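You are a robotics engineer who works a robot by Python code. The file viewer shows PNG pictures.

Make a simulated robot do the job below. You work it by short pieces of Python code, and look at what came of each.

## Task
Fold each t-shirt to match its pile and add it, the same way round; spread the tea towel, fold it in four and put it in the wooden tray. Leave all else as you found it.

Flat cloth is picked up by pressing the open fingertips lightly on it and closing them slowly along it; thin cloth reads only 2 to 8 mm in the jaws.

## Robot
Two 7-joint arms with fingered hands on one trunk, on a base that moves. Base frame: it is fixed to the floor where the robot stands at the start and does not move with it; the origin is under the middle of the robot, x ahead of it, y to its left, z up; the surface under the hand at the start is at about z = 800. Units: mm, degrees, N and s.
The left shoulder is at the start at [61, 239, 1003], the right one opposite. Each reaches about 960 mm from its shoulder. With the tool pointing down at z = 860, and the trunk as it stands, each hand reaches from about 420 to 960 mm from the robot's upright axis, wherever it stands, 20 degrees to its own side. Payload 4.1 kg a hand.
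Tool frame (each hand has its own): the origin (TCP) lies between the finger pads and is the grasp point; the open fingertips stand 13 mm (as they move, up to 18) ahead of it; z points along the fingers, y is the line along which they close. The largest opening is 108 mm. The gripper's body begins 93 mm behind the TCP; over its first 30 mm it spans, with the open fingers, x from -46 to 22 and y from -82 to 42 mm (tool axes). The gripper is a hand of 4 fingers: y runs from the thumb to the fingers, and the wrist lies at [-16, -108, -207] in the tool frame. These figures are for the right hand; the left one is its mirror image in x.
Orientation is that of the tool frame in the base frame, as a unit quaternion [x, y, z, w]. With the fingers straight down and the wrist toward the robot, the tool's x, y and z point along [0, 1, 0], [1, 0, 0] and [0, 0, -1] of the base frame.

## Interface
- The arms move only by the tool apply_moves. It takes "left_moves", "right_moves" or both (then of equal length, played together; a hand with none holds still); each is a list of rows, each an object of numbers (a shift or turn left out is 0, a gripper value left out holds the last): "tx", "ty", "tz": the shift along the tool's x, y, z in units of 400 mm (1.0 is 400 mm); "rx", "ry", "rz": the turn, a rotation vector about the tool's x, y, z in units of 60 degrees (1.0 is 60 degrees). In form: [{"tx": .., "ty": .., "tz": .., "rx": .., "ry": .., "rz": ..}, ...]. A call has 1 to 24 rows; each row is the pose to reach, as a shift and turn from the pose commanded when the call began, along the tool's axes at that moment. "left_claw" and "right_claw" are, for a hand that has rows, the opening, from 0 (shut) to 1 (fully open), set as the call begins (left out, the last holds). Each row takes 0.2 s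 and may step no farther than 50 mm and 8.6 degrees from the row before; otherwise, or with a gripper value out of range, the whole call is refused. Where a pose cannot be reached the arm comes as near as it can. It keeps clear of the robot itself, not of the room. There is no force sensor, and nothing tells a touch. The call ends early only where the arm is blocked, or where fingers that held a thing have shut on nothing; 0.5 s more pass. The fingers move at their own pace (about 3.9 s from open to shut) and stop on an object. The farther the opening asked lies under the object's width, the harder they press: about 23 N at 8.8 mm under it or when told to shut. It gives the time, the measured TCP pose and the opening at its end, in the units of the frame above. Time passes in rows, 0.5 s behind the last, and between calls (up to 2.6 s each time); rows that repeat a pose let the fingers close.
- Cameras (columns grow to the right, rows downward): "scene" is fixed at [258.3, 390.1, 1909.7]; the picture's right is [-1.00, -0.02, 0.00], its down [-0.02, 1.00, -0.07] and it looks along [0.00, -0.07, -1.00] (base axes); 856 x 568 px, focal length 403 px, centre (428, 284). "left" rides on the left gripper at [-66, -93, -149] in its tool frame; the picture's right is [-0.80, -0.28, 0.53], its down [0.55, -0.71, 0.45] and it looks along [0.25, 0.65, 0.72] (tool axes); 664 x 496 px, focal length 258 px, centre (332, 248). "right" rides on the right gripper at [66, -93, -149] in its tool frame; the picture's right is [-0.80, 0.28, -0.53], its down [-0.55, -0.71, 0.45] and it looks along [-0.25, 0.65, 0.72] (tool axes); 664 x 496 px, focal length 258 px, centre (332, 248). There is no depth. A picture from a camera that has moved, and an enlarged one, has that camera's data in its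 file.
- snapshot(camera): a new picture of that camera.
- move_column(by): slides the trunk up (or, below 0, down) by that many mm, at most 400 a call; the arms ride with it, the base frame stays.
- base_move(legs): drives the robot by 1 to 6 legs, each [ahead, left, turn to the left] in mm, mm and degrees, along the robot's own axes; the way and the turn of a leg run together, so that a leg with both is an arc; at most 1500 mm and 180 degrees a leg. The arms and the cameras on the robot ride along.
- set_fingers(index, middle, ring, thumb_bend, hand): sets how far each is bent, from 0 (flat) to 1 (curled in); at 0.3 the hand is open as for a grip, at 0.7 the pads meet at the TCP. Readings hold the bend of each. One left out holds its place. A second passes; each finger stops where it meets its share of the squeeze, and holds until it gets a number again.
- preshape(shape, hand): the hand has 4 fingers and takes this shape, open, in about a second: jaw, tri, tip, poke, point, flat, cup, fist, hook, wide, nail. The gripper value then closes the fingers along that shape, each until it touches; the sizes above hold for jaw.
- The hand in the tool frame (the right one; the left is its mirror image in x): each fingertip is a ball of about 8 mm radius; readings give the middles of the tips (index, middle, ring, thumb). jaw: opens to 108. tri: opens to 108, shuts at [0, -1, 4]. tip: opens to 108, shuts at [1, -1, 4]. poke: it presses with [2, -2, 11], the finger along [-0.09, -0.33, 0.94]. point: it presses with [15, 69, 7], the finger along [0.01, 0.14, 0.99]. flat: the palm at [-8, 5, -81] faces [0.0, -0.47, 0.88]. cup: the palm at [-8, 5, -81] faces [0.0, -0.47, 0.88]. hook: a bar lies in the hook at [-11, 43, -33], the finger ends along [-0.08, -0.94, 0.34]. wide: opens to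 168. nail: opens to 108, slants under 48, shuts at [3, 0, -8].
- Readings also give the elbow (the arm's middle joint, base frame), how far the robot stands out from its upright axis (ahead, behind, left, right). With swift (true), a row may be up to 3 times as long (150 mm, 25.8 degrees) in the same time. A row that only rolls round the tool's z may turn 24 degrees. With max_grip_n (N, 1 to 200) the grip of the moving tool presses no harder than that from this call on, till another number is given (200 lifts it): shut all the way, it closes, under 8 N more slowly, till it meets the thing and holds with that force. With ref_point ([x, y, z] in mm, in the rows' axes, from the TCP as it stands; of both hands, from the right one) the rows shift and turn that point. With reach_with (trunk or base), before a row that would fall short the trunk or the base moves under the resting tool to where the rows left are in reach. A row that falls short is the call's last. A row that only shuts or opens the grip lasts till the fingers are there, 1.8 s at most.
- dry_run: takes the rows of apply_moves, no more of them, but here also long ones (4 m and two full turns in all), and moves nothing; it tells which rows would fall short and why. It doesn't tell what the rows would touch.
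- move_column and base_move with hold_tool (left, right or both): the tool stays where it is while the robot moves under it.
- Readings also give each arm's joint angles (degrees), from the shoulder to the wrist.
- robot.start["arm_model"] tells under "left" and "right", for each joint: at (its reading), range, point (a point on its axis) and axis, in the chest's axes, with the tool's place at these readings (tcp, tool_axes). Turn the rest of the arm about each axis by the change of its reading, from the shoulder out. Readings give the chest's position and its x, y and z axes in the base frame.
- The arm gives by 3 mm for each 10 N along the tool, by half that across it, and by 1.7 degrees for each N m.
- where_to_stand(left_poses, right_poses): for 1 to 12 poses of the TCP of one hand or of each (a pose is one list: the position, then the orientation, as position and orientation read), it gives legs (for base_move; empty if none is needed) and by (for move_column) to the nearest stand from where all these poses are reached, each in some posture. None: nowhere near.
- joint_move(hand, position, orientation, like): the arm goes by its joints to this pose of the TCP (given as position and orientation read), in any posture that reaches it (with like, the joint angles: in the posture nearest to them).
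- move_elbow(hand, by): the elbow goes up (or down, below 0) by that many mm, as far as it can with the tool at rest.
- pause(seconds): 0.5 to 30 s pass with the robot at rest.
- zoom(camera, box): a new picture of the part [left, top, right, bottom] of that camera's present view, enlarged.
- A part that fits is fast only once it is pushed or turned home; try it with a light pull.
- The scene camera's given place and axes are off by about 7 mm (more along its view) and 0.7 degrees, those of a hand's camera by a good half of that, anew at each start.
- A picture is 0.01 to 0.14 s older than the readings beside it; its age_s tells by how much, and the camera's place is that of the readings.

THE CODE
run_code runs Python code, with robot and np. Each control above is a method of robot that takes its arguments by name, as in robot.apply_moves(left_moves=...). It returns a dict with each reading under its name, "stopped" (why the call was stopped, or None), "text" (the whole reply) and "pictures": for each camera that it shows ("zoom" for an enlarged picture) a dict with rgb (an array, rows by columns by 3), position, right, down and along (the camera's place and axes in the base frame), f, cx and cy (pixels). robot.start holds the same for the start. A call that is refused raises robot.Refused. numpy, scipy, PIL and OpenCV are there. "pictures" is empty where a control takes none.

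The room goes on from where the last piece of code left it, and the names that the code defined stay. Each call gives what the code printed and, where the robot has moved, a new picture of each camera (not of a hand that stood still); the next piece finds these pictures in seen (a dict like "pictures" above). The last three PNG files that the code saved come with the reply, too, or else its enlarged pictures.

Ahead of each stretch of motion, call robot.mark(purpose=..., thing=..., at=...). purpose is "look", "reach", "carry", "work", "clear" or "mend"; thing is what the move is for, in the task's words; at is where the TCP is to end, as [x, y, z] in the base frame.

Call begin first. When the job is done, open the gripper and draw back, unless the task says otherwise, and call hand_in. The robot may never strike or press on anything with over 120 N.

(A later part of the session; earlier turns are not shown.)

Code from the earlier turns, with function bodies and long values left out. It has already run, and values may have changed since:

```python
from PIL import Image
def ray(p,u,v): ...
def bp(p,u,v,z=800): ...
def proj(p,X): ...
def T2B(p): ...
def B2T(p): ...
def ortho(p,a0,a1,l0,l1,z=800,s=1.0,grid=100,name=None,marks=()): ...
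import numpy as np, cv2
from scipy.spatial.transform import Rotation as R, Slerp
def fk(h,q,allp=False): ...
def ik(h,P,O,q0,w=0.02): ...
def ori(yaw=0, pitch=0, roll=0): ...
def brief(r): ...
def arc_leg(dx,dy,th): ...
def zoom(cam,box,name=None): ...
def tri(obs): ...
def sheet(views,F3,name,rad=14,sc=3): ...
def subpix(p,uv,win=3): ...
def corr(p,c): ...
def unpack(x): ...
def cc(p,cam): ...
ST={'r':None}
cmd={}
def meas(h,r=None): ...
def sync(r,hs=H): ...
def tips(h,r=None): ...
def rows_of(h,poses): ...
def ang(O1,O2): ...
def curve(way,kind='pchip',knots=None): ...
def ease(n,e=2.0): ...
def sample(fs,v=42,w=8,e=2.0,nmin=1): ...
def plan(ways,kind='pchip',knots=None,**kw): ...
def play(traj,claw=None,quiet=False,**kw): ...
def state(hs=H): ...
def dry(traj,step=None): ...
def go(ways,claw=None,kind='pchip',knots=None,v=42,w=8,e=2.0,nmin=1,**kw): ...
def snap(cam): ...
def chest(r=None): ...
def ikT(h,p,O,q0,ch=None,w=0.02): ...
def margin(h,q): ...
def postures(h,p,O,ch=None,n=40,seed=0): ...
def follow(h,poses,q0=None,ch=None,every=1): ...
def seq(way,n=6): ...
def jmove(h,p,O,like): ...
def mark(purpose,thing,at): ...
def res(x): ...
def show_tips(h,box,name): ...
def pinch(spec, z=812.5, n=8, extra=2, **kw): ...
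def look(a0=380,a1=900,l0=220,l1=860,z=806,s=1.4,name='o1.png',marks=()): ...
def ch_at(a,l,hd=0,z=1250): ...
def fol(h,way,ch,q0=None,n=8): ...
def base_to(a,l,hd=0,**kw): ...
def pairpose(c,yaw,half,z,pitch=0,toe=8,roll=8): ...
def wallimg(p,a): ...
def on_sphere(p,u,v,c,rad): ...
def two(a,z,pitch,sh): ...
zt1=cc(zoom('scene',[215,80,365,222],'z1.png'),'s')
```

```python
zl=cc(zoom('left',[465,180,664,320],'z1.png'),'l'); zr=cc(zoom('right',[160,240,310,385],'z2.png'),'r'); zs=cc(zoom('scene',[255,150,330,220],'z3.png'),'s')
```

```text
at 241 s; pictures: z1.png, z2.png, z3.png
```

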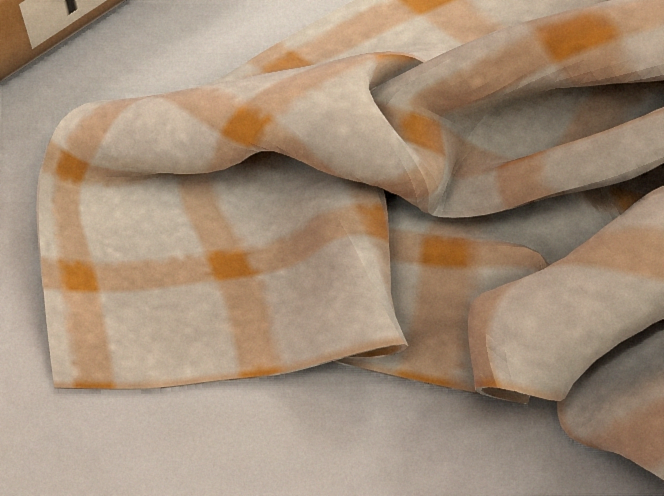

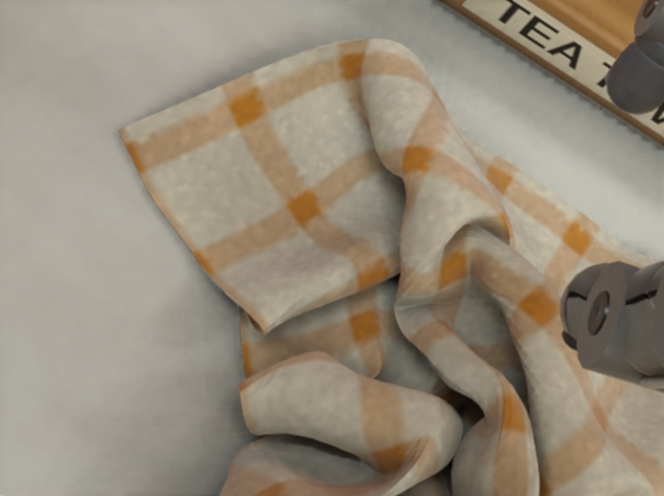

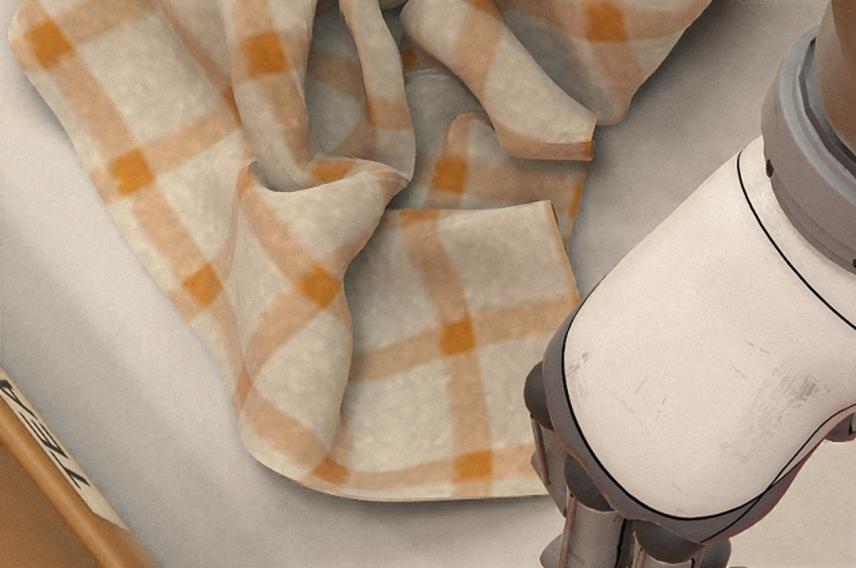

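```python
print('A',tri([(zl,54,387),(zr,119,131)]))
print('cross1',tri([(zl,78,275),(zr,246,105),(zs,475,467)]),'cross2',tri([(zl,231,264),(zr,305,206),(zs,457,337)]),'zfold',tri([(zl,407,346),(zr,265,331),(zs,549,201)]))
OA=ori(-70)
fol('left',[cmd['left'],([535,-305,850],OA),([535,-305,813],OA),([520,-330,1100],ori(-60,10)),([520,-230,1450],ori(-40,35))],chest())
fol('right',[cmd['right'],([400,-640,1030],ori(30,10))],chest());
```

```text
A (array([ 528. , -281.3,  796.6]), array([0.4, 0.4]))
cross1 (array([ 556.6, -312.6,  809.7]), array([0.1, 0.3, 0.4])) cross2 (array([ 534.8, -354.5,  803.7]), array([0.3, 0.3, 0.2])) zfold (array([ 481.1, -366.2,  817.7]), array([0.6, 0.4, 0.3]))
   left [ 535. -305.  850.] [37, 26, -42, 102, 55, -72, -14] err 0 margin 8 elb [258.  21. 987.]
   left [ 535. -305.  813.] [36, 25, -43, 98, 54, -68, -17] err 0 margin 43 elb [249.  16. 976.]
   left [ 520. -330. 1100.] [50, 27, -28, 121, 59, -87, 13] err 0 margin 23 elb [ 320.   17. 1059.]
   left [ 520. -230. 1450.] [74, 38, -5, 122, 64, -95, 33] err 0 margin 17 elb [ 369.   48. 1241.]
   right [ 400. -640. 1030.] [16, 19, 20, 144, 51, -115, -2] err 26 margin 0 elb [ 147. -707.  912.]
at 241 s; pictures: none, as the robot has not moved
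```

```python
OA=ori(-72)
wl=[([510,-250,930],ori(-42)),([536,-313,850],OA),([536,-314,828],OA)]
wr=[([540,-500,1060],ori(20,15)),([570,-570,1100],ori(42,28)),([575,-580,1110],ori(48,32))]
fol('right',[cmd['right']]+wr,chest())
mark('reach','tea towel',[536,-314,812])
tr=plan({'left':wl,'right':wr},knots=[0,150,270,300],v=36)
tr['left']+=[(np.array([536,-314,z]),OA) for z in (821,815,811.5)]; tr['right']+=[tr['right'][-1]]*3
d=dry(tr)
if 'every row' in d['text']:
    r=play(tr,claw={'left':36,'right':70}); print(tips('left').round(1).tolist())
    zoom('left',[240,180,560,420],'z1.png')
```

```text
right [ 540. -500. 1060.] [36, 47, -33, 134, 30, -82, 48] err 0 margin 4 elb [ 247. -820. 1056.]
   right [ 570. -570. 1100.] [27, 62, -18, 126, 63, -48, 14] err 0 margin 11 elb [ 179. -896. 1103.]
   right [ 575. -580. 1110.] [27, 64, -15, 122, 78, -42, -1] err 0 margin 19 elb [ 172. -905. 1115.]
every row is in reach
left fingertips at the last pose, as now bent (base frame): [[630.0, 80.0, 808.0], [641.0, 96.0, 808.0], [650.0, 110.0, 812.0], [592.0, 117.0, 809.0]]
right fingertips at the last pose, as now bent (base frame): [[805.0, -54.0, 1121.0], [824.0, -55.0, 1121.0], [842.0, -57.0, 1124.0], [814.0, -99.0, 1094.0]]
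t245.6 left [ 535.9 -316.   813.6] err [-0.1 -2.   2.1] 0.3deg w 36.9 tipz [809.5 809.3 813.9 810.6] q [37, 24, -44, 97, 55, -68, -19]
t245.6 right [ 574.7 -580.9 1111.1] err [-0.3 -0.9  1.1] 0.2deg w 70.7 tipz [1130.3 1131.6 1132.7 1085.3] q [27, 66, -17, 122, 77, -40, 1]
[[535.4, -342.5, 809.5], [553.6, -336.9, 809.3], [569.1, -333.0, 813.9], [530.7, -290.8, 810.6]]
at 246 s; pictures: scene, right, left, z1.png
```

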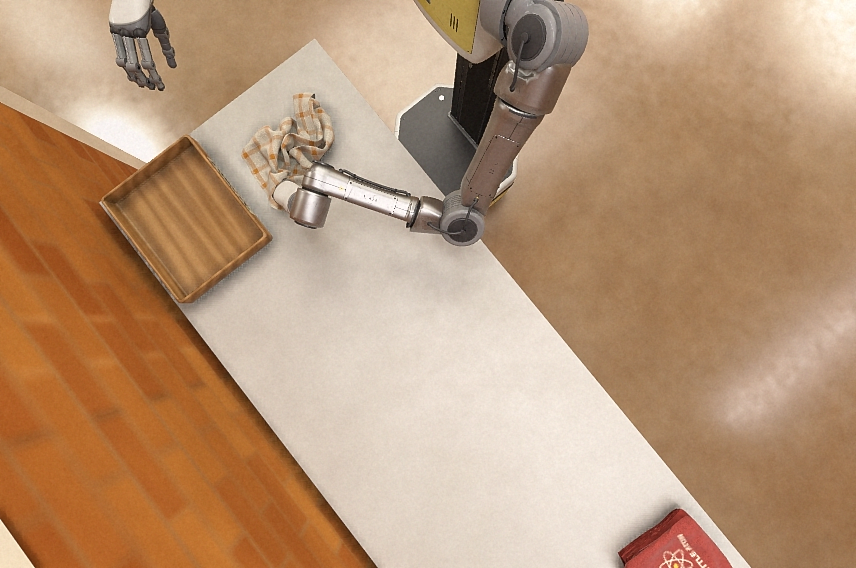

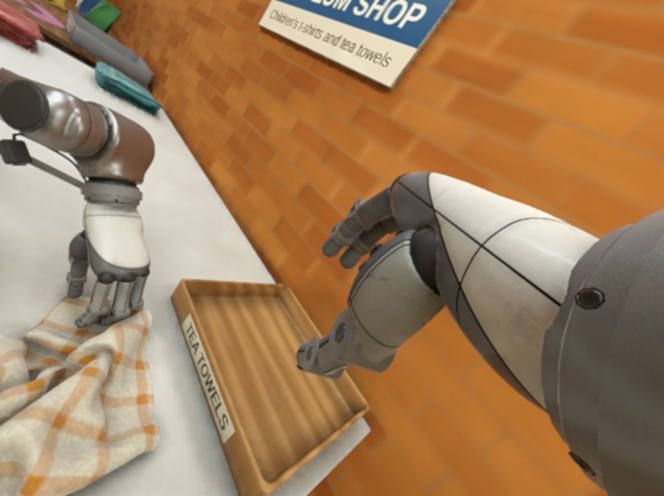

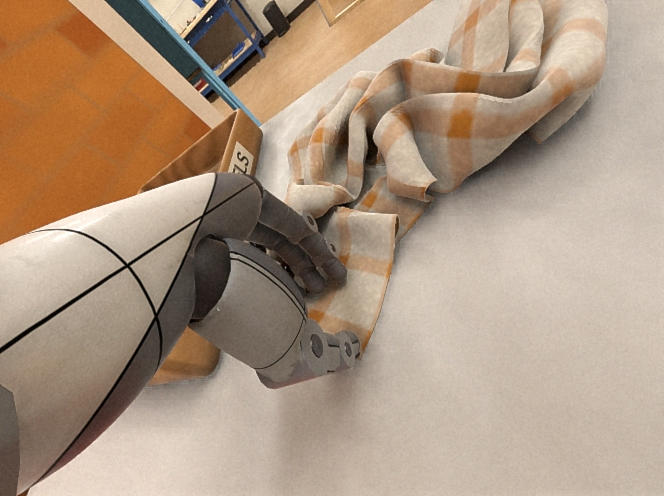

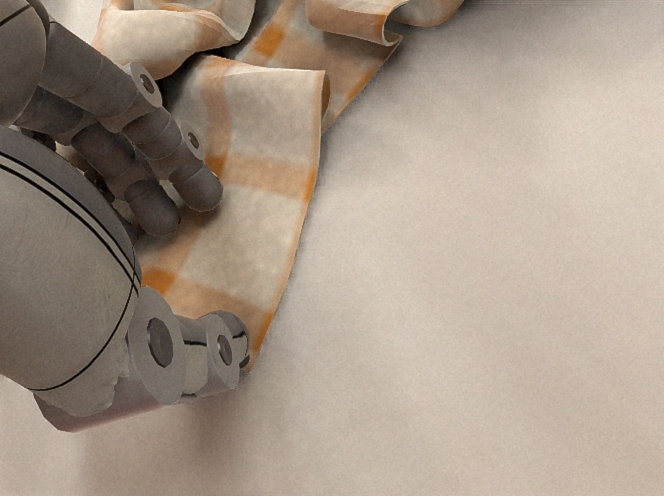

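```python
mark('work','tea towel',[510,-250,1430])
r=pinch({'left':tuple(12*cmd['left'][1][:2,1])},z=811.5,n=6,extra=3); print(r['left_fingertips'])
tr=plan({'left':[([535,-328,870],OA),([520,-330,1100],ori(-60,8)),([510,-250,1430],ori(-42,28))]},v=38,e=3); d=dry(tr)
if 'every row' in d['text']:
    r=play(tr); print(r['left_fingertips']); Image.fromarray(robot.snapshot(camera='right')['pictures']['right']['rgb']).save('z1.png'); zoom('scene',[180,0,420,240],'z2.png')
```

```text
t247.9 left [ 539.8 -327.4  814.3] err [ 0.1 -2.   2.8] 0.2deg w 0.0 tipz [810.2 808.3 813.1 809.2] q [38, 23, -44, 96, 55, -68, -18]
[[-10.6, 1.4, 4.1], [7.7, 3.3, 6.0], [27.5, 0.5, 1.2], [-1.2, -10.1, 5.1]]
every row is in reach
left fingertips at the last pose, as now bent (base frame): [[555.0, 123.0, 1427.0], [557.0, 141.0, 1427.0], [554.0, 160.0, 1429.0], [546.0, 133.0, 1421.0]]
t252.4 left [ 510.  -251.4 1430.4] err [ 0.  -1.4  0.4] 0.3deg w 0.0 tipz [1427.5 1426.6 1429.4 1421.2] q [77, 40, -9, 121, 69, -97, 36]
[[-10.6, 1.4, 4.1], [7.7, 3.3, 6.0], [27.5, 0.5, 1.2], [-1.2, -10.1, 5.1]]
at 253 s; pictures: scene, left, z1.png, z2.png
```

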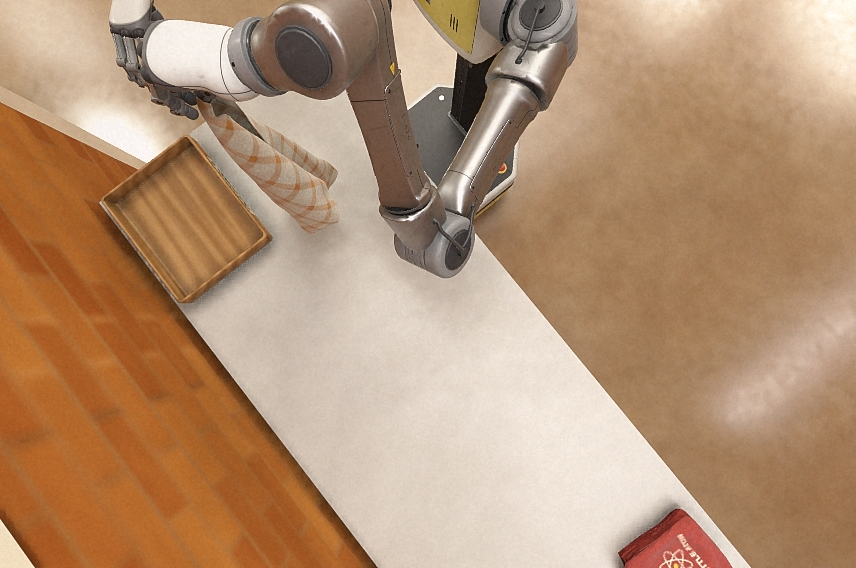

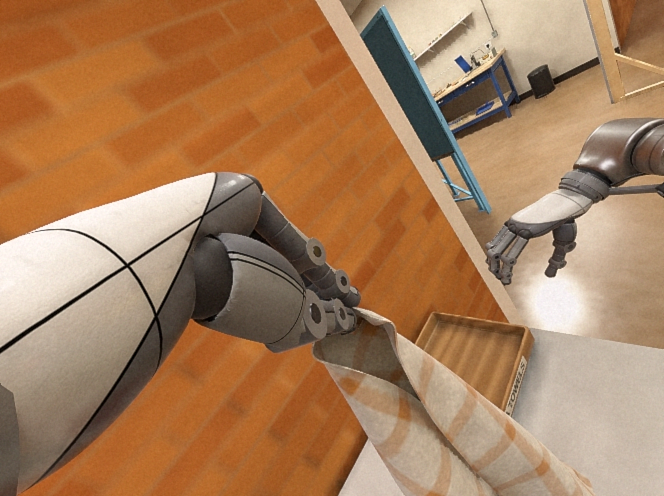

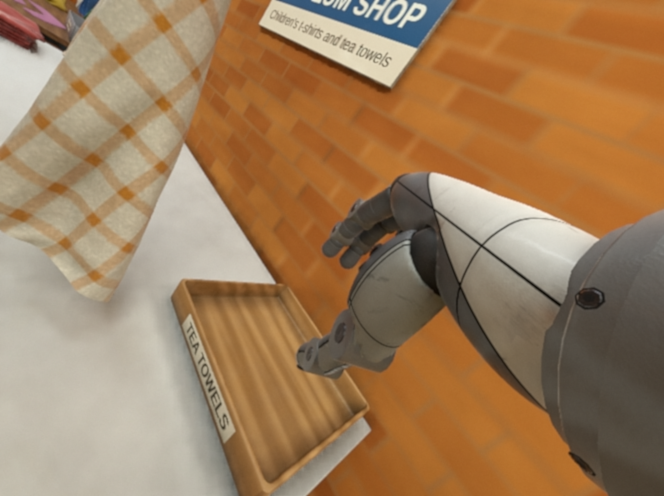

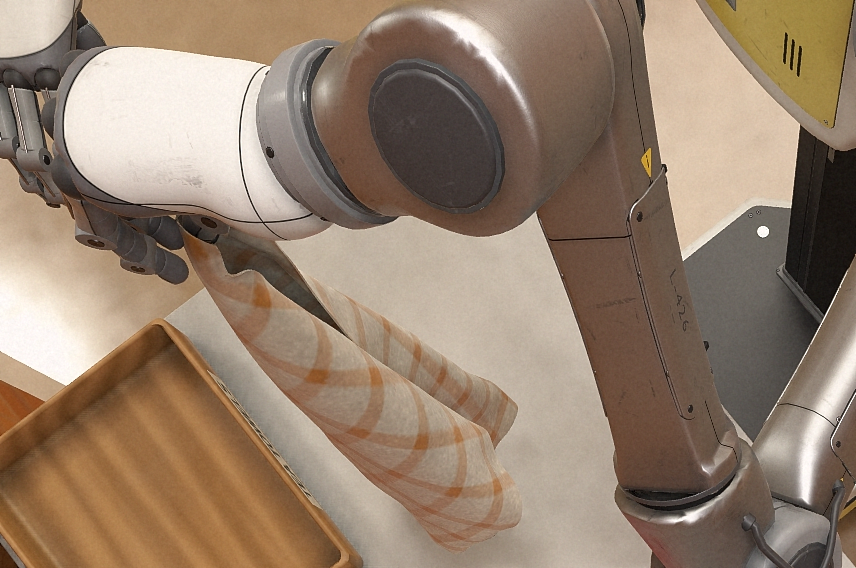

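```python
zr=cc(zoom('right',[0,0,300,310],'z1.png'),'r'); zl=cc(zoom('left',[290,280,620,495],'z2.png'),'l'); zs=cc(zoom('scene',[190,85,360,245],'z3.png'),'s')
```

```text
at 256 s; pictures: z1.png, z2.png, z3.png
```

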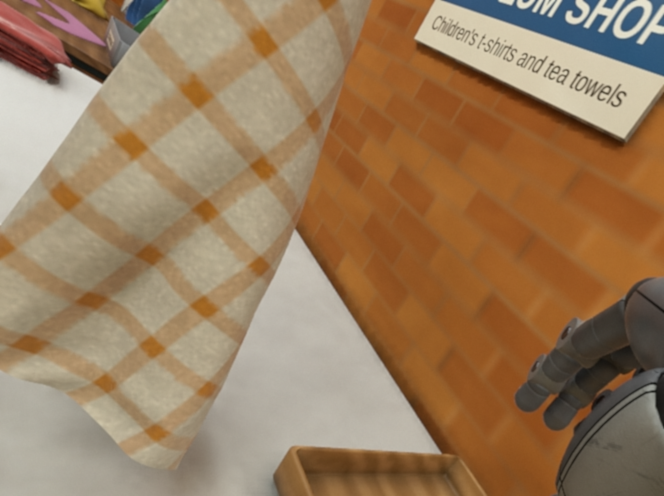

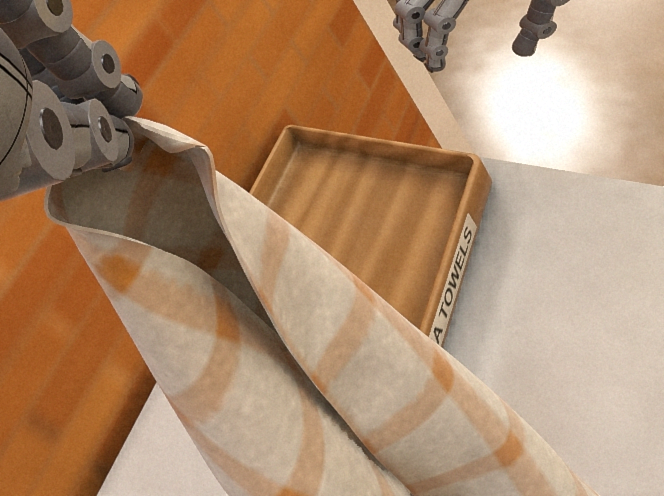

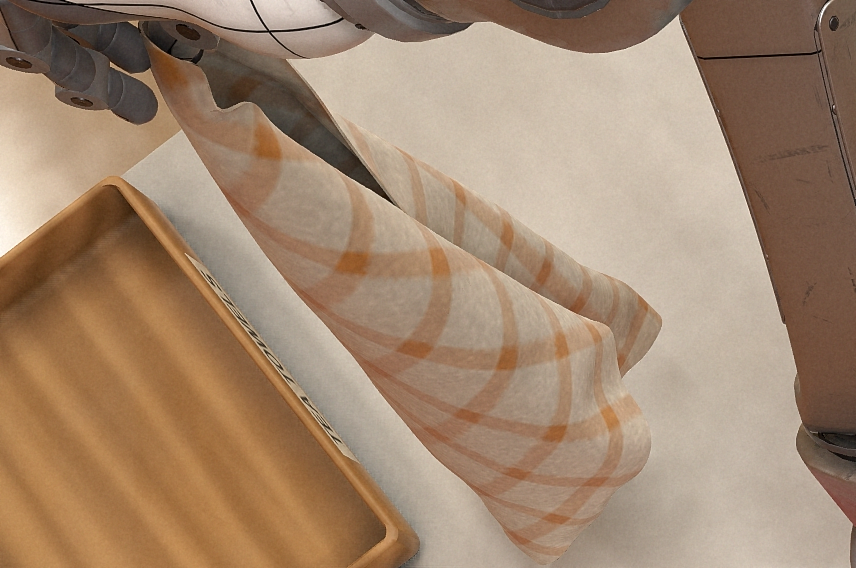

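```python
print('C',tri([(zr,176,468),(zs,547,565)]))
for rad in (320,350,380): print(rad,on_sphere(zs,605,325,cmd['left'][0],rad))
for rad in (430,470,500): print(rad,on_sphere(zs,660,320,cmd['left'][0],rad))
for yaw,pit in ((30,28),(50,40),(60,55)):
    print(yaw,pit); fol('left',[cmd['left'],([640,-170,1420],ori(yaw,pit))],chest())
def hs(yaw,el=0,roll=0):
    # handshake pose: z horizontal toward yaw (el>0: pointing up), y horizontal to the right for roll 0
    zax=np.array([np.cos(np.radians(yaw))*np.cos(np.radians(el)),np.sin(np.radians(yaw))*np.cos(np.radians(el)),np.sin(np.radians(el))])
    yax=np.array([np.sin(np.radians(yaw)),-np.cos(np.radians(yaw)),0]); M=np.stack([np.cross(yax,zax),yax,zax],1)
    return M@R.from_euler('z',roll,degrees=True).as_matrix()
print(hs(0).round(2))
for yaw in (0,30,60):
    print('hs',yaw); fol('right',[cmd['right'],([560,-250,1000],hs(yaw,-10))],chest())
```

```text
C (array([ 598.2, -231.2,  750.6]), array([5.1, 5.1]))
320 [ 447. -203. 1120.]
350 [ 447. -217. 1087.]
380 [ 447. -231. 1056.]
430 [ 417. -231. 1011.]
470 [ 416. -248.  970.]
500 [ 415. -260.  939.]
30 28
   left [ 640. -170. 1420.] [98, 45, -56, 100, 39, -115, 80] err 0 margin 0 elb [ 362.   24. 1379.]
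50 40
   left [ 640. -170. 1420.] [121, 44, -95, 97, 54, -115, 109] err 0 margin 0 elb [ 323.  -26. 1494.]
60 55
   left [ 640. -170. 1420.] [132, 34, -119, 94, 61, -115, 121] err 0 margin 0 elb [ 304. -101. 1534.]
[[ 0.  0.  1.]
 [ 0. -1.  0.]
 [ 1.  0.  0.]]
hs 0
   right [ 560. -250. 1000.] [26, -23, -40, 65, -81, -93, 167] err 0 margin 0 elb [ 158. -399.  943.]
hs 30
   right [ 560. -250. 1000.] [5, -23, -32, 89, -80, -47, 144] err 0 margin 0 elb [  57. -415.  905.]
hs 60
   right [ 560. -250. 1000.] [4, -23, -23, 106, -14, -36, 77] err 0 margin 0 elb [  51. -420.  902.]
at 256 s; pictures: none, as the robot has not moved
```

```python
for z in (850,880,910): print(B2T(bp(zr,176,468,z)).round())
mark('work','tea towel',[510,60,1130])
tr=plan({'left':[([510,-215,1375],ori(-42,26)),([510,-90,1270],ori(-44,22)),([510,60,1130],ori(-46,18))],'right':[([570,-560,1090],ori(48,26)),([555,-510,1030],ori(52,16)),([535,-440,960],ori(58,4))]},v=34,e=2.5,knots=[0,65,230,435]); d=dry(tr)
if 'every row' in d['text']:
    r=play(tr,claw={'right':38}); look(300,700,-420,120,s=2); zoom('right',[0,60,400,400],'z1.png')
```

```text
[ 553. -328.  850.]
[ 541. -357.  880.]
[ 529. -386.  910.]
every row is in reach
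left fingertips at the last pose, as now bent (base frame): [[355.0, 362.0, 1127.0], [359.0, 379.0, 1126.0], [357.0, 399.0, 1129.0], [346.0, 372.0, 1122.0]]
right fingertips at the last pose, as now bent (base frame): [[678.0, 45.0, 959.0], [697.0, 47.0, 959.0], [715.0, 50.0, 962.0], [704.0, -38.0, 954.0]]
t259.9 left [ 509.8   59.5 1130.7] err [-0.2 -0.5  0.7] 0.2deg w 0.0 tipz [1127.3 1126.  1129.6 1122.7] q [25, 49, 20, 116, 85, -92, -15]
t259.9 right [ 534.2 -441.   960.7] err [-0.8 -1.   0.7] 0.2deg w 39.5 tipz [958.5 959.1 961.1 956.1] q [43, 49, -44, 120, 60, -64, 11]
at 261 s; pictures: scene, right, left, o1.png, z1.png
```

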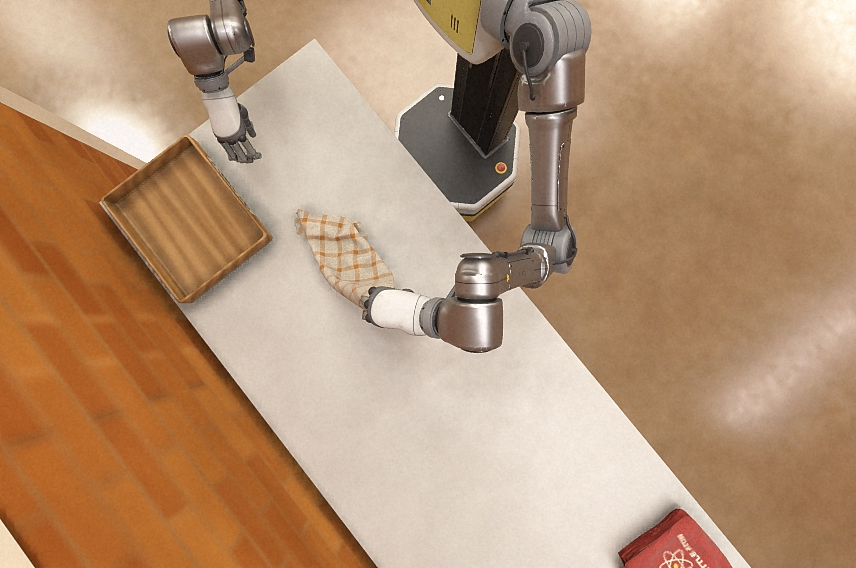

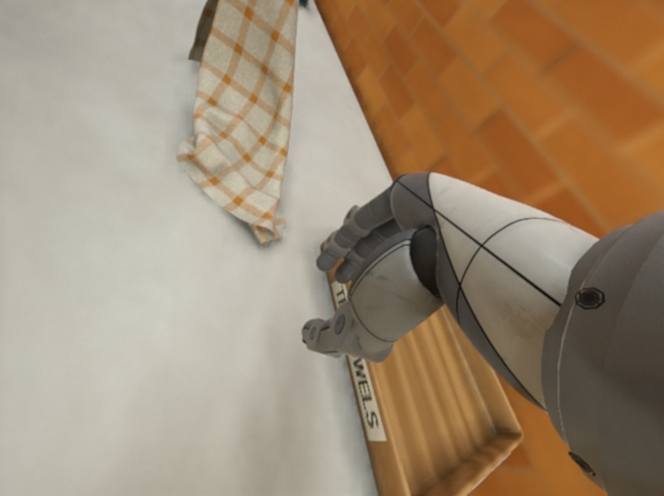

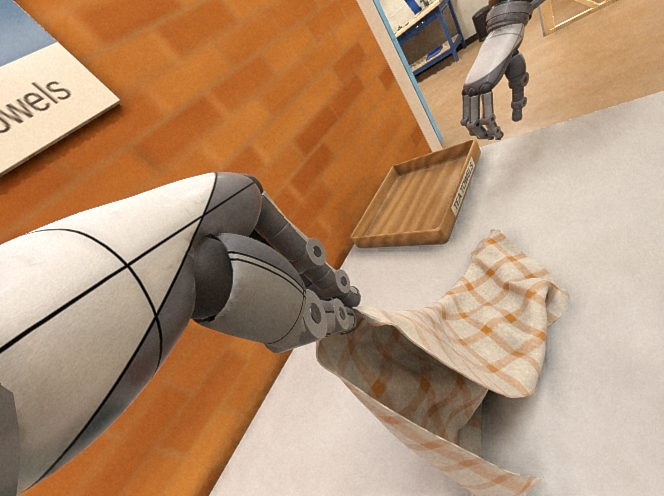

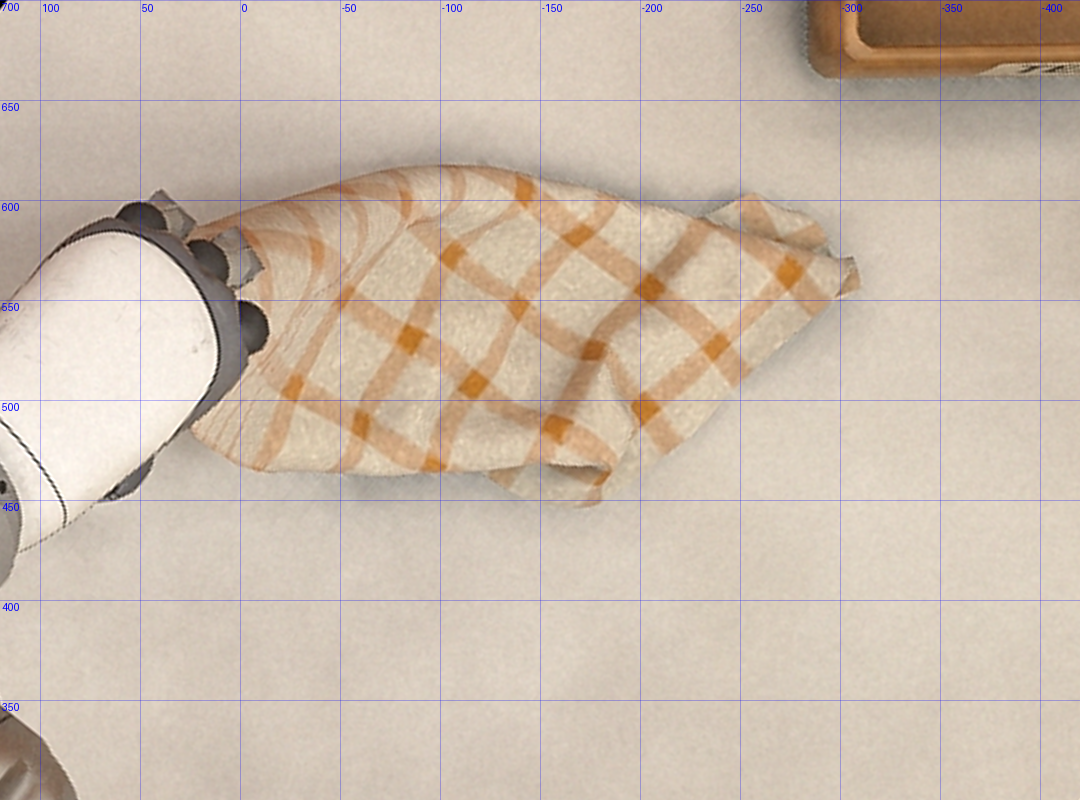

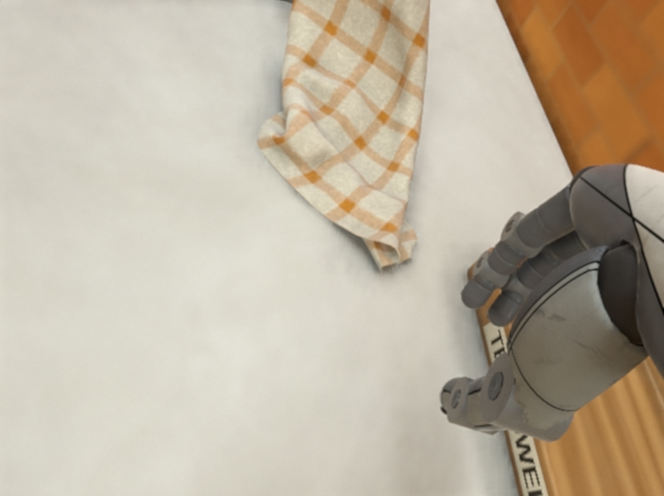

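```python
zr=cc(zoom('right',[150,0,310,120],'z1.png'),'r'); zl=cc(zoom('left',[380,330,600,495],'z2.png'),'l'); zs=cc(zoom('scene',[330,240,470,340],'z3.png'),'s')
```

```text
at 264 s; pictures: z1.png, z2.png, z3.png
```

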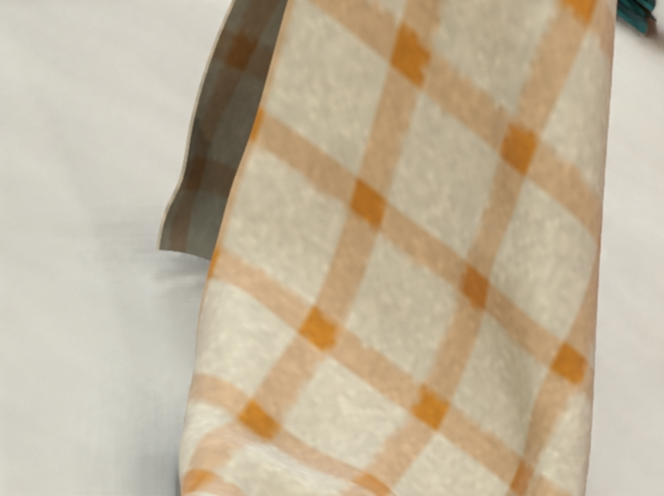

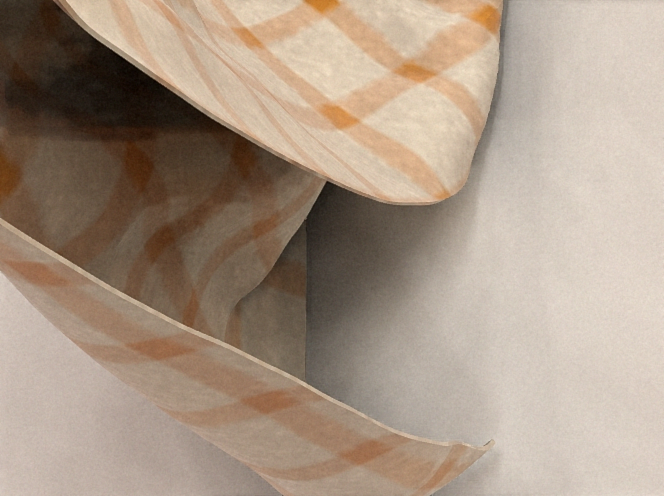

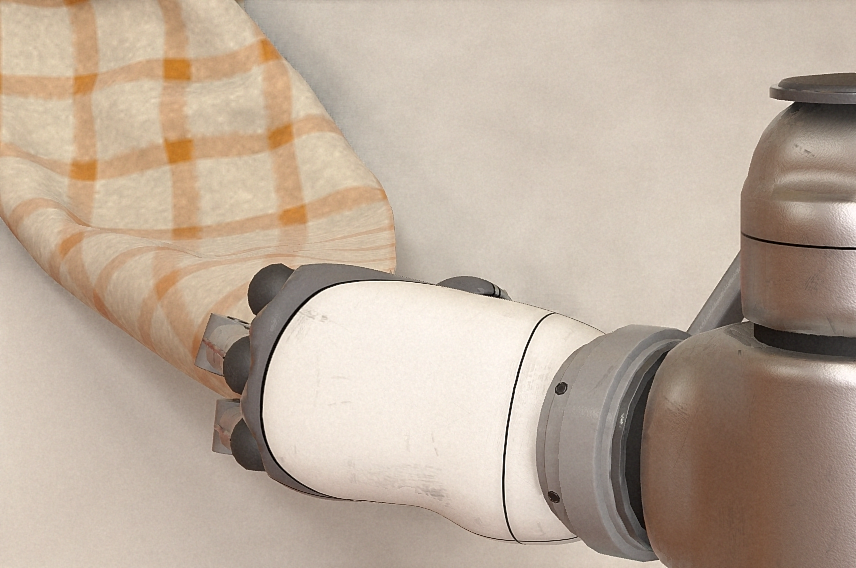

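```python
print(tri([(zl,494,441),(zr,160,249)]))
state()
import inspect
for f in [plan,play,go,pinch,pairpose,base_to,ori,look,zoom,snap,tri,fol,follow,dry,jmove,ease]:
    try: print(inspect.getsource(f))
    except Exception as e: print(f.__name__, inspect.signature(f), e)
s=snap('scene'); l=snap('left'); r=snap('right')
from PIL import Image
Image.fromarray(s['rgb']).save('s.png');Image.fromarray(l['rgb']).save('l.png');Image.fromarray(r['rgb']).save('r.png')
```

```text
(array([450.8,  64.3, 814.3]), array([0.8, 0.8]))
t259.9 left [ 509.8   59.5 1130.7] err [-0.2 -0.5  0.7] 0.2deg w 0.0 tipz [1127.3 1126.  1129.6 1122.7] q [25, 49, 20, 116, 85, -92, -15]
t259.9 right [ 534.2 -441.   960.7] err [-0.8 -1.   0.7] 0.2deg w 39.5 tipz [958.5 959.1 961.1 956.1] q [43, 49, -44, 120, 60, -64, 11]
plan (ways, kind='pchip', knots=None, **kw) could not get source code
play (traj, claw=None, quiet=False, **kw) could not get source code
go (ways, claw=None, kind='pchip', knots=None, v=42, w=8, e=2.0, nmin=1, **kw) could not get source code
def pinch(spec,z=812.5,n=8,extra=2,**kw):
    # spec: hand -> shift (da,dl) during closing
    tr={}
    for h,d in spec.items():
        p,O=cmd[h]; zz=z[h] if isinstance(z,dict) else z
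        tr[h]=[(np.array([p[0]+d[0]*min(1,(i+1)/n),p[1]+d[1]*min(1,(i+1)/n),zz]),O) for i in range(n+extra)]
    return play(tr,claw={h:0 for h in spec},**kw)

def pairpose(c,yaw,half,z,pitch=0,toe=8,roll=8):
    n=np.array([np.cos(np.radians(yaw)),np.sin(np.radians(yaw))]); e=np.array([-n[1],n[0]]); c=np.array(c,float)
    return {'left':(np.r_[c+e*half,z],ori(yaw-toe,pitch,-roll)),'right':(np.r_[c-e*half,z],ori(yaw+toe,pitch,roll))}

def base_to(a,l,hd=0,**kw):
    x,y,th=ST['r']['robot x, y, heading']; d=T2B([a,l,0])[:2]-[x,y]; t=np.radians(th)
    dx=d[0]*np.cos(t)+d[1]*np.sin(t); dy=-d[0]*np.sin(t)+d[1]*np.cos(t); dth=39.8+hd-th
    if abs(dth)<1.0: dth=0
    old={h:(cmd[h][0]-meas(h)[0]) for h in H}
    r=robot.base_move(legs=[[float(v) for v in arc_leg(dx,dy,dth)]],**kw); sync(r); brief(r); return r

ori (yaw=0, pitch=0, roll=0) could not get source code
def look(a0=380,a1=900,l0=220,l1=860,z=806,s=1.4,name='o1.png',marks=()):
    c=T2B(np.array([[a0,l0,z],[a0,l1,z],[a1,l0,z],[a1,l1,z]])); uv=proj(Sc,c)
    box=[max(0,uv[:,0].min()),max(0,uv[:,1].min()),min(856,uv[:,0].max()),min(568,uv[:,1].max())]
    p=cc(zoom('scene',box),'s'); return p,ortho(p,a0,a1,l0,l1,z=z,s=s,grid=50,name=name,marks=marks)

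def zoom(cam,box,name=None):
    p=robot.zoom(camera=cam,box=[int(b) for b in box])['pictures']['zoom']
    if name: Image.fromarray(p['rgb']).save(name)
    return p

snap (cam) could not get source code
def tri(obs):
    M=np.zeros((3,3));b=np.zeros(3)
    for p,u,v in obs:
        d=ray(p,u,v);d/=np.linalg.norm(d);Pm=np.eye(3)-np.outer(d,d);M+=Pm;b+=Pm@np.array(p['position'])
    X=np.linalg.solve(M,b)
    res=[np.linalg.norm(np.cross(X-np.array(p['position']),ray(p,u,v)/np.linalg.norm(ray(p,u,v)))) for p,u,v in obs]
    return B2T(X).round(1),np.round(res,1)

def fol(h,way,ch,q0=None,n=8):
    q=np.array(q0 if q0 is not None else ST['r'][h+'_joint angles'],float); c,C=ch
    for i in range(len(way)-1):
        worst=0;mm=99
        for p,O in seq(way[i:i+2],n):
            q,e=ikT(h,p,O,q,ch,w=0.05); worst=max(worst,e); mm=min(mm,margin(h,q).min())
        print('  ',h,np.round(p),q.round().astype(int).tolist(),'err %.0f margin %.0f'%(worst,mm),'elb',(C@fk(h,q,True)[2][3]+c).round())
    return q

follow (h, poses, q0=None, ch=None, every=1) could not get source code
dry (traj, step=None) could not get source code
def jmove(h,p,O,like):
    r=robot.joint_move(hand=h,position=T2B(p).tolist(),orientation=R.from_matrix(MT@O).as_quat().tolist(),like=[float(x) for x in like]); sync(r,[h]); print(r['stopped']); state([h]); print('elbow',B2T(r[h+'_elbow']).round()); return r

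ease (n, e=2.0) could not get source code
at 266 s; pictures: s.png, l.png, r.png
```

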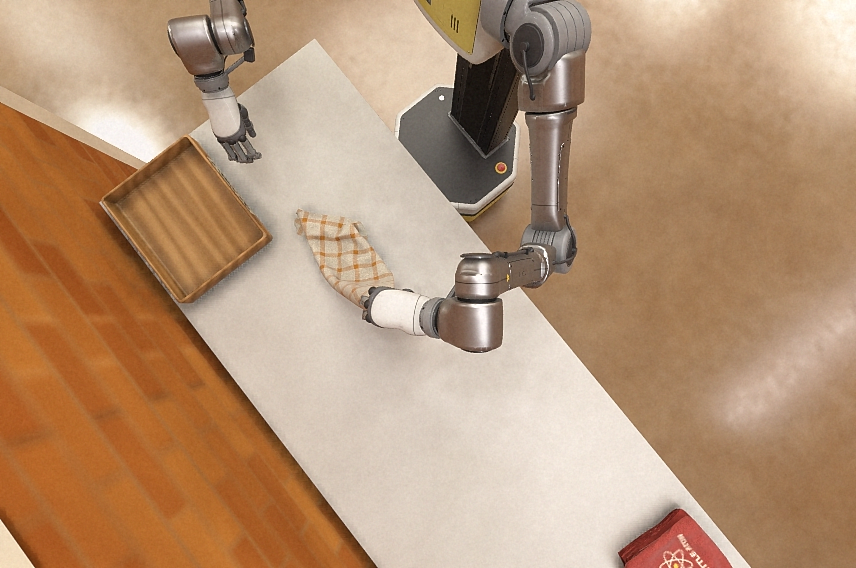

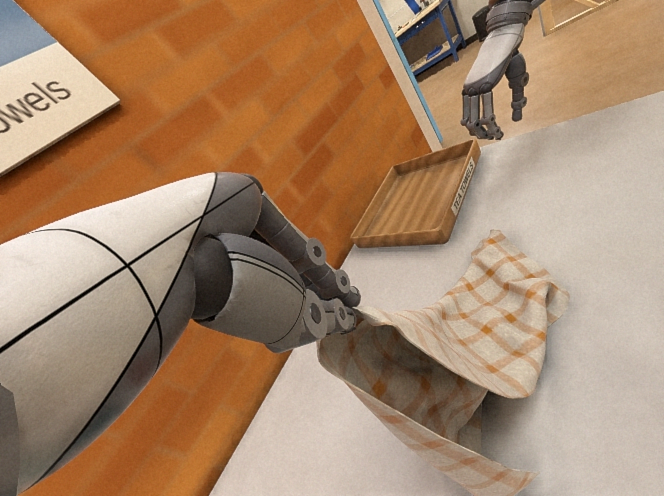

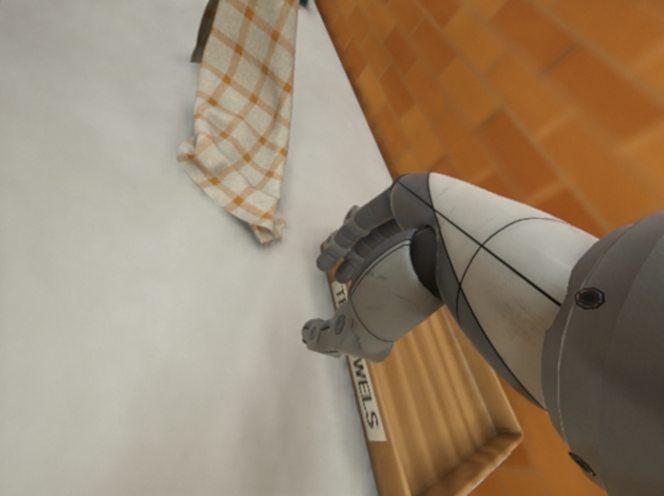

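```python
z1=zoom('left',[290,200,600,496],'z1.png'); z2=zoom('right',[120,0,380,260],'z2.png'); z3=zoom('scene',[270,180,450,340],'z3.png')
print(ST['r'].keys())
```

```text
dict_keys(['stopped', 'text', 'time', 'left_position', 'left_orientation', 'left_gripper_width', 'left_shape', 'left_bend', 'left_fingertips', 'left_joint angles', 'left_elbow', 'right_position', 'right_orientation', 'right_gripper_width', 'right_shape', 'right_bend', 'right_fingertips', 'right_joint angles', 'right_elbow', "left joints allow a turn about the tool's z of", "right joints allow a turn about the tool's z of", 'trunk travel left (down, up)', 'robot x, y, heading', 'stands out', 'chest position', 'chest axes', 'pictures'])
at 269 s; pictures: z1.png, z2.png, z3.png
```

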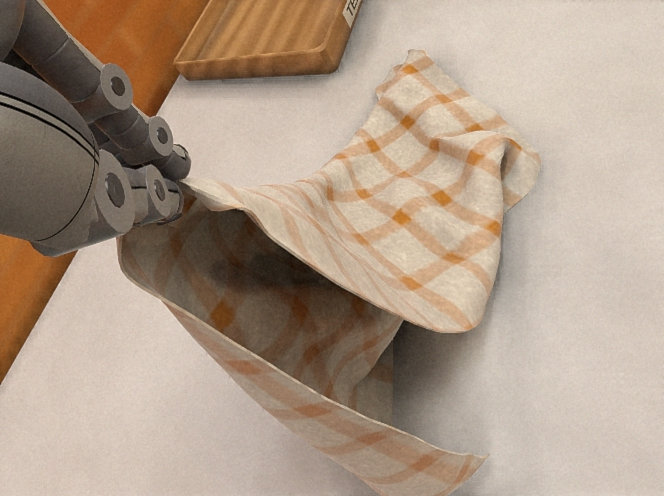

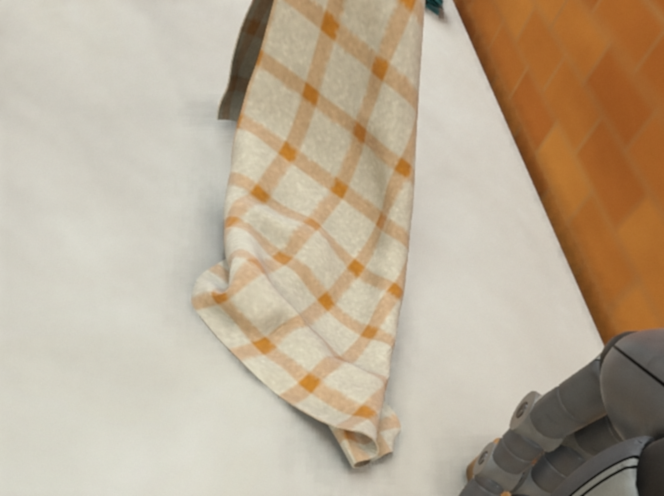

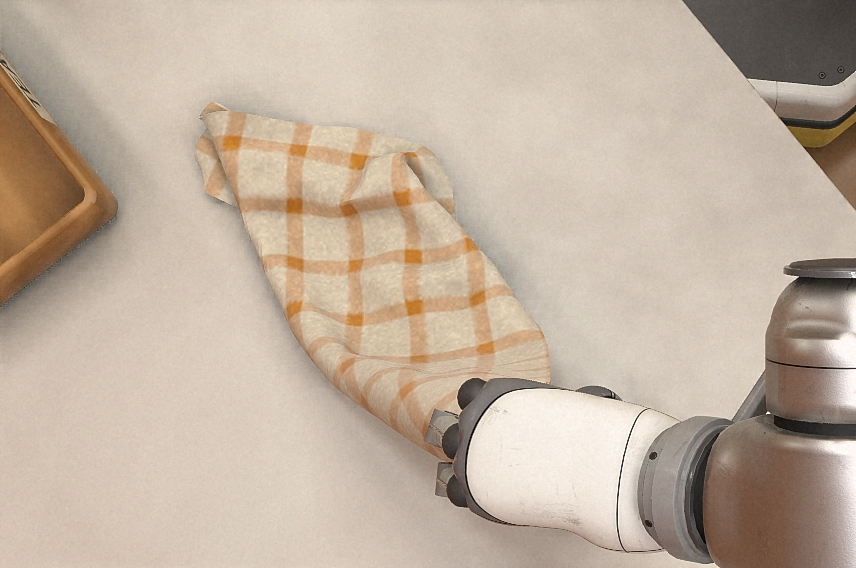

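```python
p,o=look(400,680,-380,-60,z=808,s=2.5,name='o1.png')
zc=cc(zoom('right',[220,180,320,260],'z2.png'),'r')
zd=cc(zoom('left',[455,215,545,285],'z1.png'),'l')
c,C=chest(); print(c,C.round(2), ST['r']['trunk travel left (down, up)'], B2T(np.r_[ST['r']['robot x, y, heading'][:2],0]))
import types
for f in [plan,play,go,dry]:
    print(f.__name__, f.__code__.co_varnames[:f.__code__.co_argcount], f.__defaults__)
```

```text
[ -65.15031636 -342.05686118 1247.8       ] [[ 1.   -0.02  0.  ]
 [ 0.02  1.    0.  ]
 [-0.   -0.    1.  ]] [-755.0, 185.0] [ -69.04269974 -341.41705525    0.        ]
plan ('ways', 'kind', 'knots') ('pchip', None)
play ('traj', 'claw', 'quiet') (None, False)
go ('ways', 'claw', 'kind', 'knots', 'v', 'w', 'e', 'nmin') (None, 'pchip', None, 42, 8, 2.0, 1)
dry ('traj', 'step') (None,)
at 273 s; pictures: o1.png, z2.png, z1.png
```

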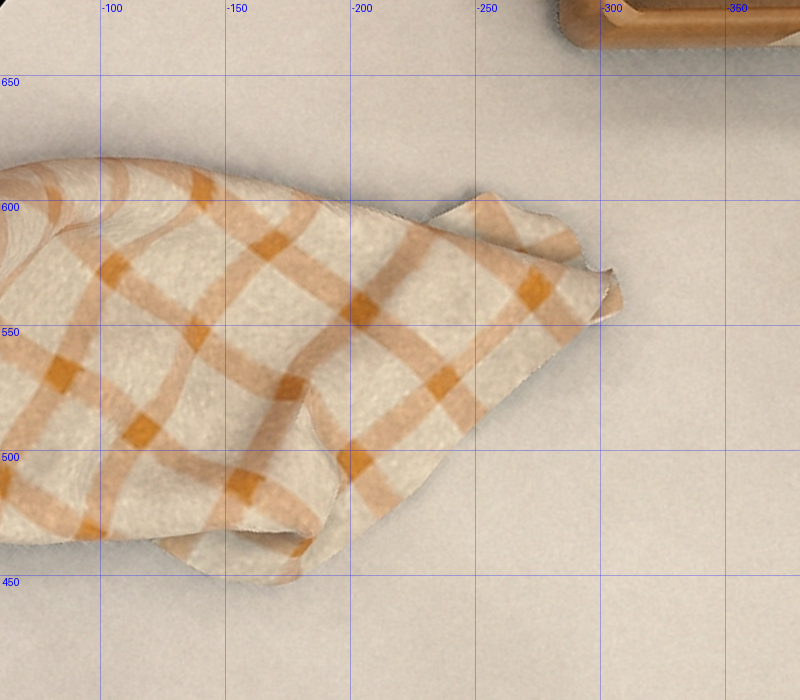

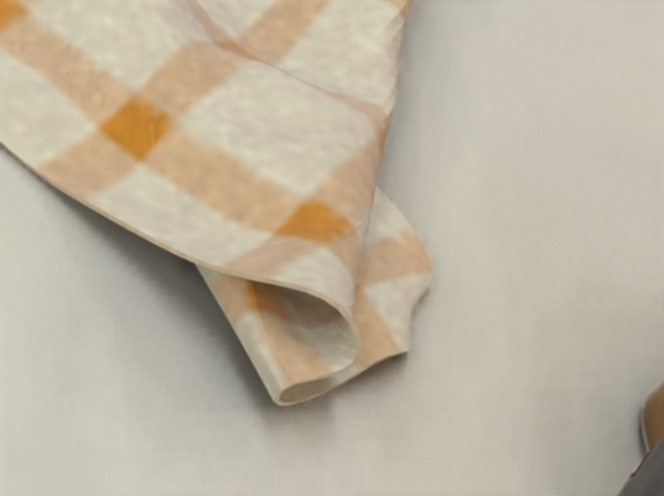

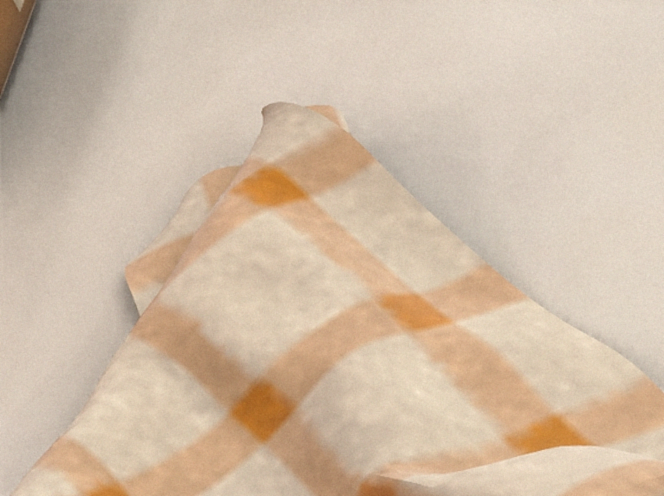

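```python
c,C=chest(); ch=(np.array([-106,-40,c[2]]),np.eye(3))
P=lambda *a: np.array(a,float)
print('left')
q=fol('left',[(P(510,60,1130)+P(-41,302,0),ori(-46,18)),(P(510,60,1130),ori(-46,18)),(P(430,190,1170),ori(-55,18)),(P(700,190,835),ori(-55,5)),(P(740,200,1180),ori(-40,25)),(P(400,200,828),ori(-40,15))],ch)
print('right')
q=fol('right',[(P(535,-440,960)+P(-41,302,0),ori(58,4)),(P(535,-440,960),ori(58,4)),(P(567,-282,813),ori(10,0)),(P(430,-280,1170),ori(30,18)),(P(700,-280,835),ori(30,5)),(P(420,-140,813),ori(10,0)),(P(740,-200,1180),ori(40,25)),(P(400,-200,828),ori(40,15))],ch)
```

```text
left
   left [ 510.   60. 1130.] [42, 29, -14, 126, 51, -90, 14] err 0 margin 16 elb [ 250.  339. 1026.]
   left [ 430.  190. 1170.] [34, 42, 10, 133, 82, -96, 4] err 0 margin 11 elb [ 192.  433. 1043.]
   left [700. 190. 835.] [52, 23, -17, 46, 66, -66, -51] err 0 margin 16 elb [ 300.  286. 1067.]
   left [ 740.  200. 1180.] [60, 32, -5, 74, 61, -73, -18] err 0 margin 42 elb [ 317.  333. 1140.]
   left [400. 200. 828.] [-4, 26, -8, 126, 43, -65, -18] err 0 margin 18 elb [-35. 362. 902.]
right
   right [ 535. -440.  960.] [35, 67, -28, 94, 98, -64, -38] err 0 margin 27 elb [ 145. -609. 1150.]
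   right [ 567. -282.  813.] [28, 37, -38, 98, 25, -65, 37] err 0 margin 41 elb [ 166. -480.  987.]
   right [ 430. -280. 1170.] [31, 65, -9, 144, 62, -76, 38] err 0 margin 0 elb [ 134. -610. 1138.]
   right [ 700. -280.  835.] [46, 33, -39, 66, 55, -49, -3] err 0 margin 6 elb [ 265. -431. 1050.]
   right [ 420. -140.  813.] [16, 23, -45, 118, 2, -84, 45] err 0 margin 26 elb [  93. -402.  906.]
   right [ 740. -200. 1180.] [63, 34, -20, 79, 62, -63, -5] err 0 margin 25 elb [ 322. -416. 1152.]
   right [ 400. -200.  828.] [2, 33, -29, 127, 28, -56, 5] err 0 margin 17 elb [   2. -478.  921.]
at 273 s; pictures: none, as the robot has not moved
```

```python
mark('reach','tea towel',(567,-282,813))
r=base_to(-130,20,0,hold_tool='both'); print(r['stopped']); state(); print(chest()[0], B2T(np.r_[ST['r']['robot x, y, heading'][:2],0]), ST['r']['robot x, y, heading'][2]-39.8)
tr=plan({'right':[(P(560,-310,895),ori(22,2)),(P(566,-281,850),ori(10,0))]})
d=dry(tr); print(d['text'][:300])
if 'every row' in d['text']:
    play(tr,claw={'right':58}); state(['right'])
```

```text
t 281.3 stopped None base [-115.4, -63.1, 39.8] T [-129.1   25.4] chest z 1247.7
  left [ 509.5   66.3 1130.7] w 0.0 q [47.0, 24.6, -21.2, 121.8, 45.6, -87.6, 17.5] elb [ 253.  369. 1038.]
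  right [ 538.8 -433.4  960.1] w 39.5 q [38.3, 66.7, -27.1, 81.1, 102.9, -69.1, -48.7] elb [ 140. -538. 1158.]
None
t281.3 left [ 509.5   66.3 1130.7] err [0. 0. 0.] 0.0deg w 0.0 tipz [1127.8 1127.5 1129.7 1123.7] q [47, 25, -21, 122, 46, -88, 18]
t281.3 right [ 538.8 -433.4  960.1] err [0. 0. 0.] 0.0deg w 39.5 tipz [957.9 958.6 960.6 955.5] q [38, 67, -27, 81, 103, -69, -49]
[-124.30022425   20.7811032  1247.7       ] [-129.05084066   25.38996898    0.        ] 0.0
every row is in reach
right fingertips at the last pose, as now bent (base frame): [[624.0, 174.0, 847.0], [638.0, 162.0, 847.0], [653.0, 151.0, 850.0], [597.0, 125.0, 847.0]]
every row is in reach
right fingertips at the last pose, as now bent (base frame): [[624.0, 174.0, 847.0], [638.0, 162.0, 847.0], [653.0, 151.0, 850.0], [597.0, 125.0, 847.0]]
t284.1 right [ 565.7 -279.   850.4] err [-0.3  2.   0.4] 0.3deg w 55.6 tipz [846.5 846.3 850.4 848. ] q [32, 48, -40, 99, 36, -61, 37]
t284.1 right [ 565.7 -279.   850.4] err [-0.3  2.   0.4] 0.3deg w 55.6 tipz [846.5 846.3 850.4 848. ] q [32, 48, -40, 99, 36, -61, 37]
at 284 s; pictures: scene, right, left
```

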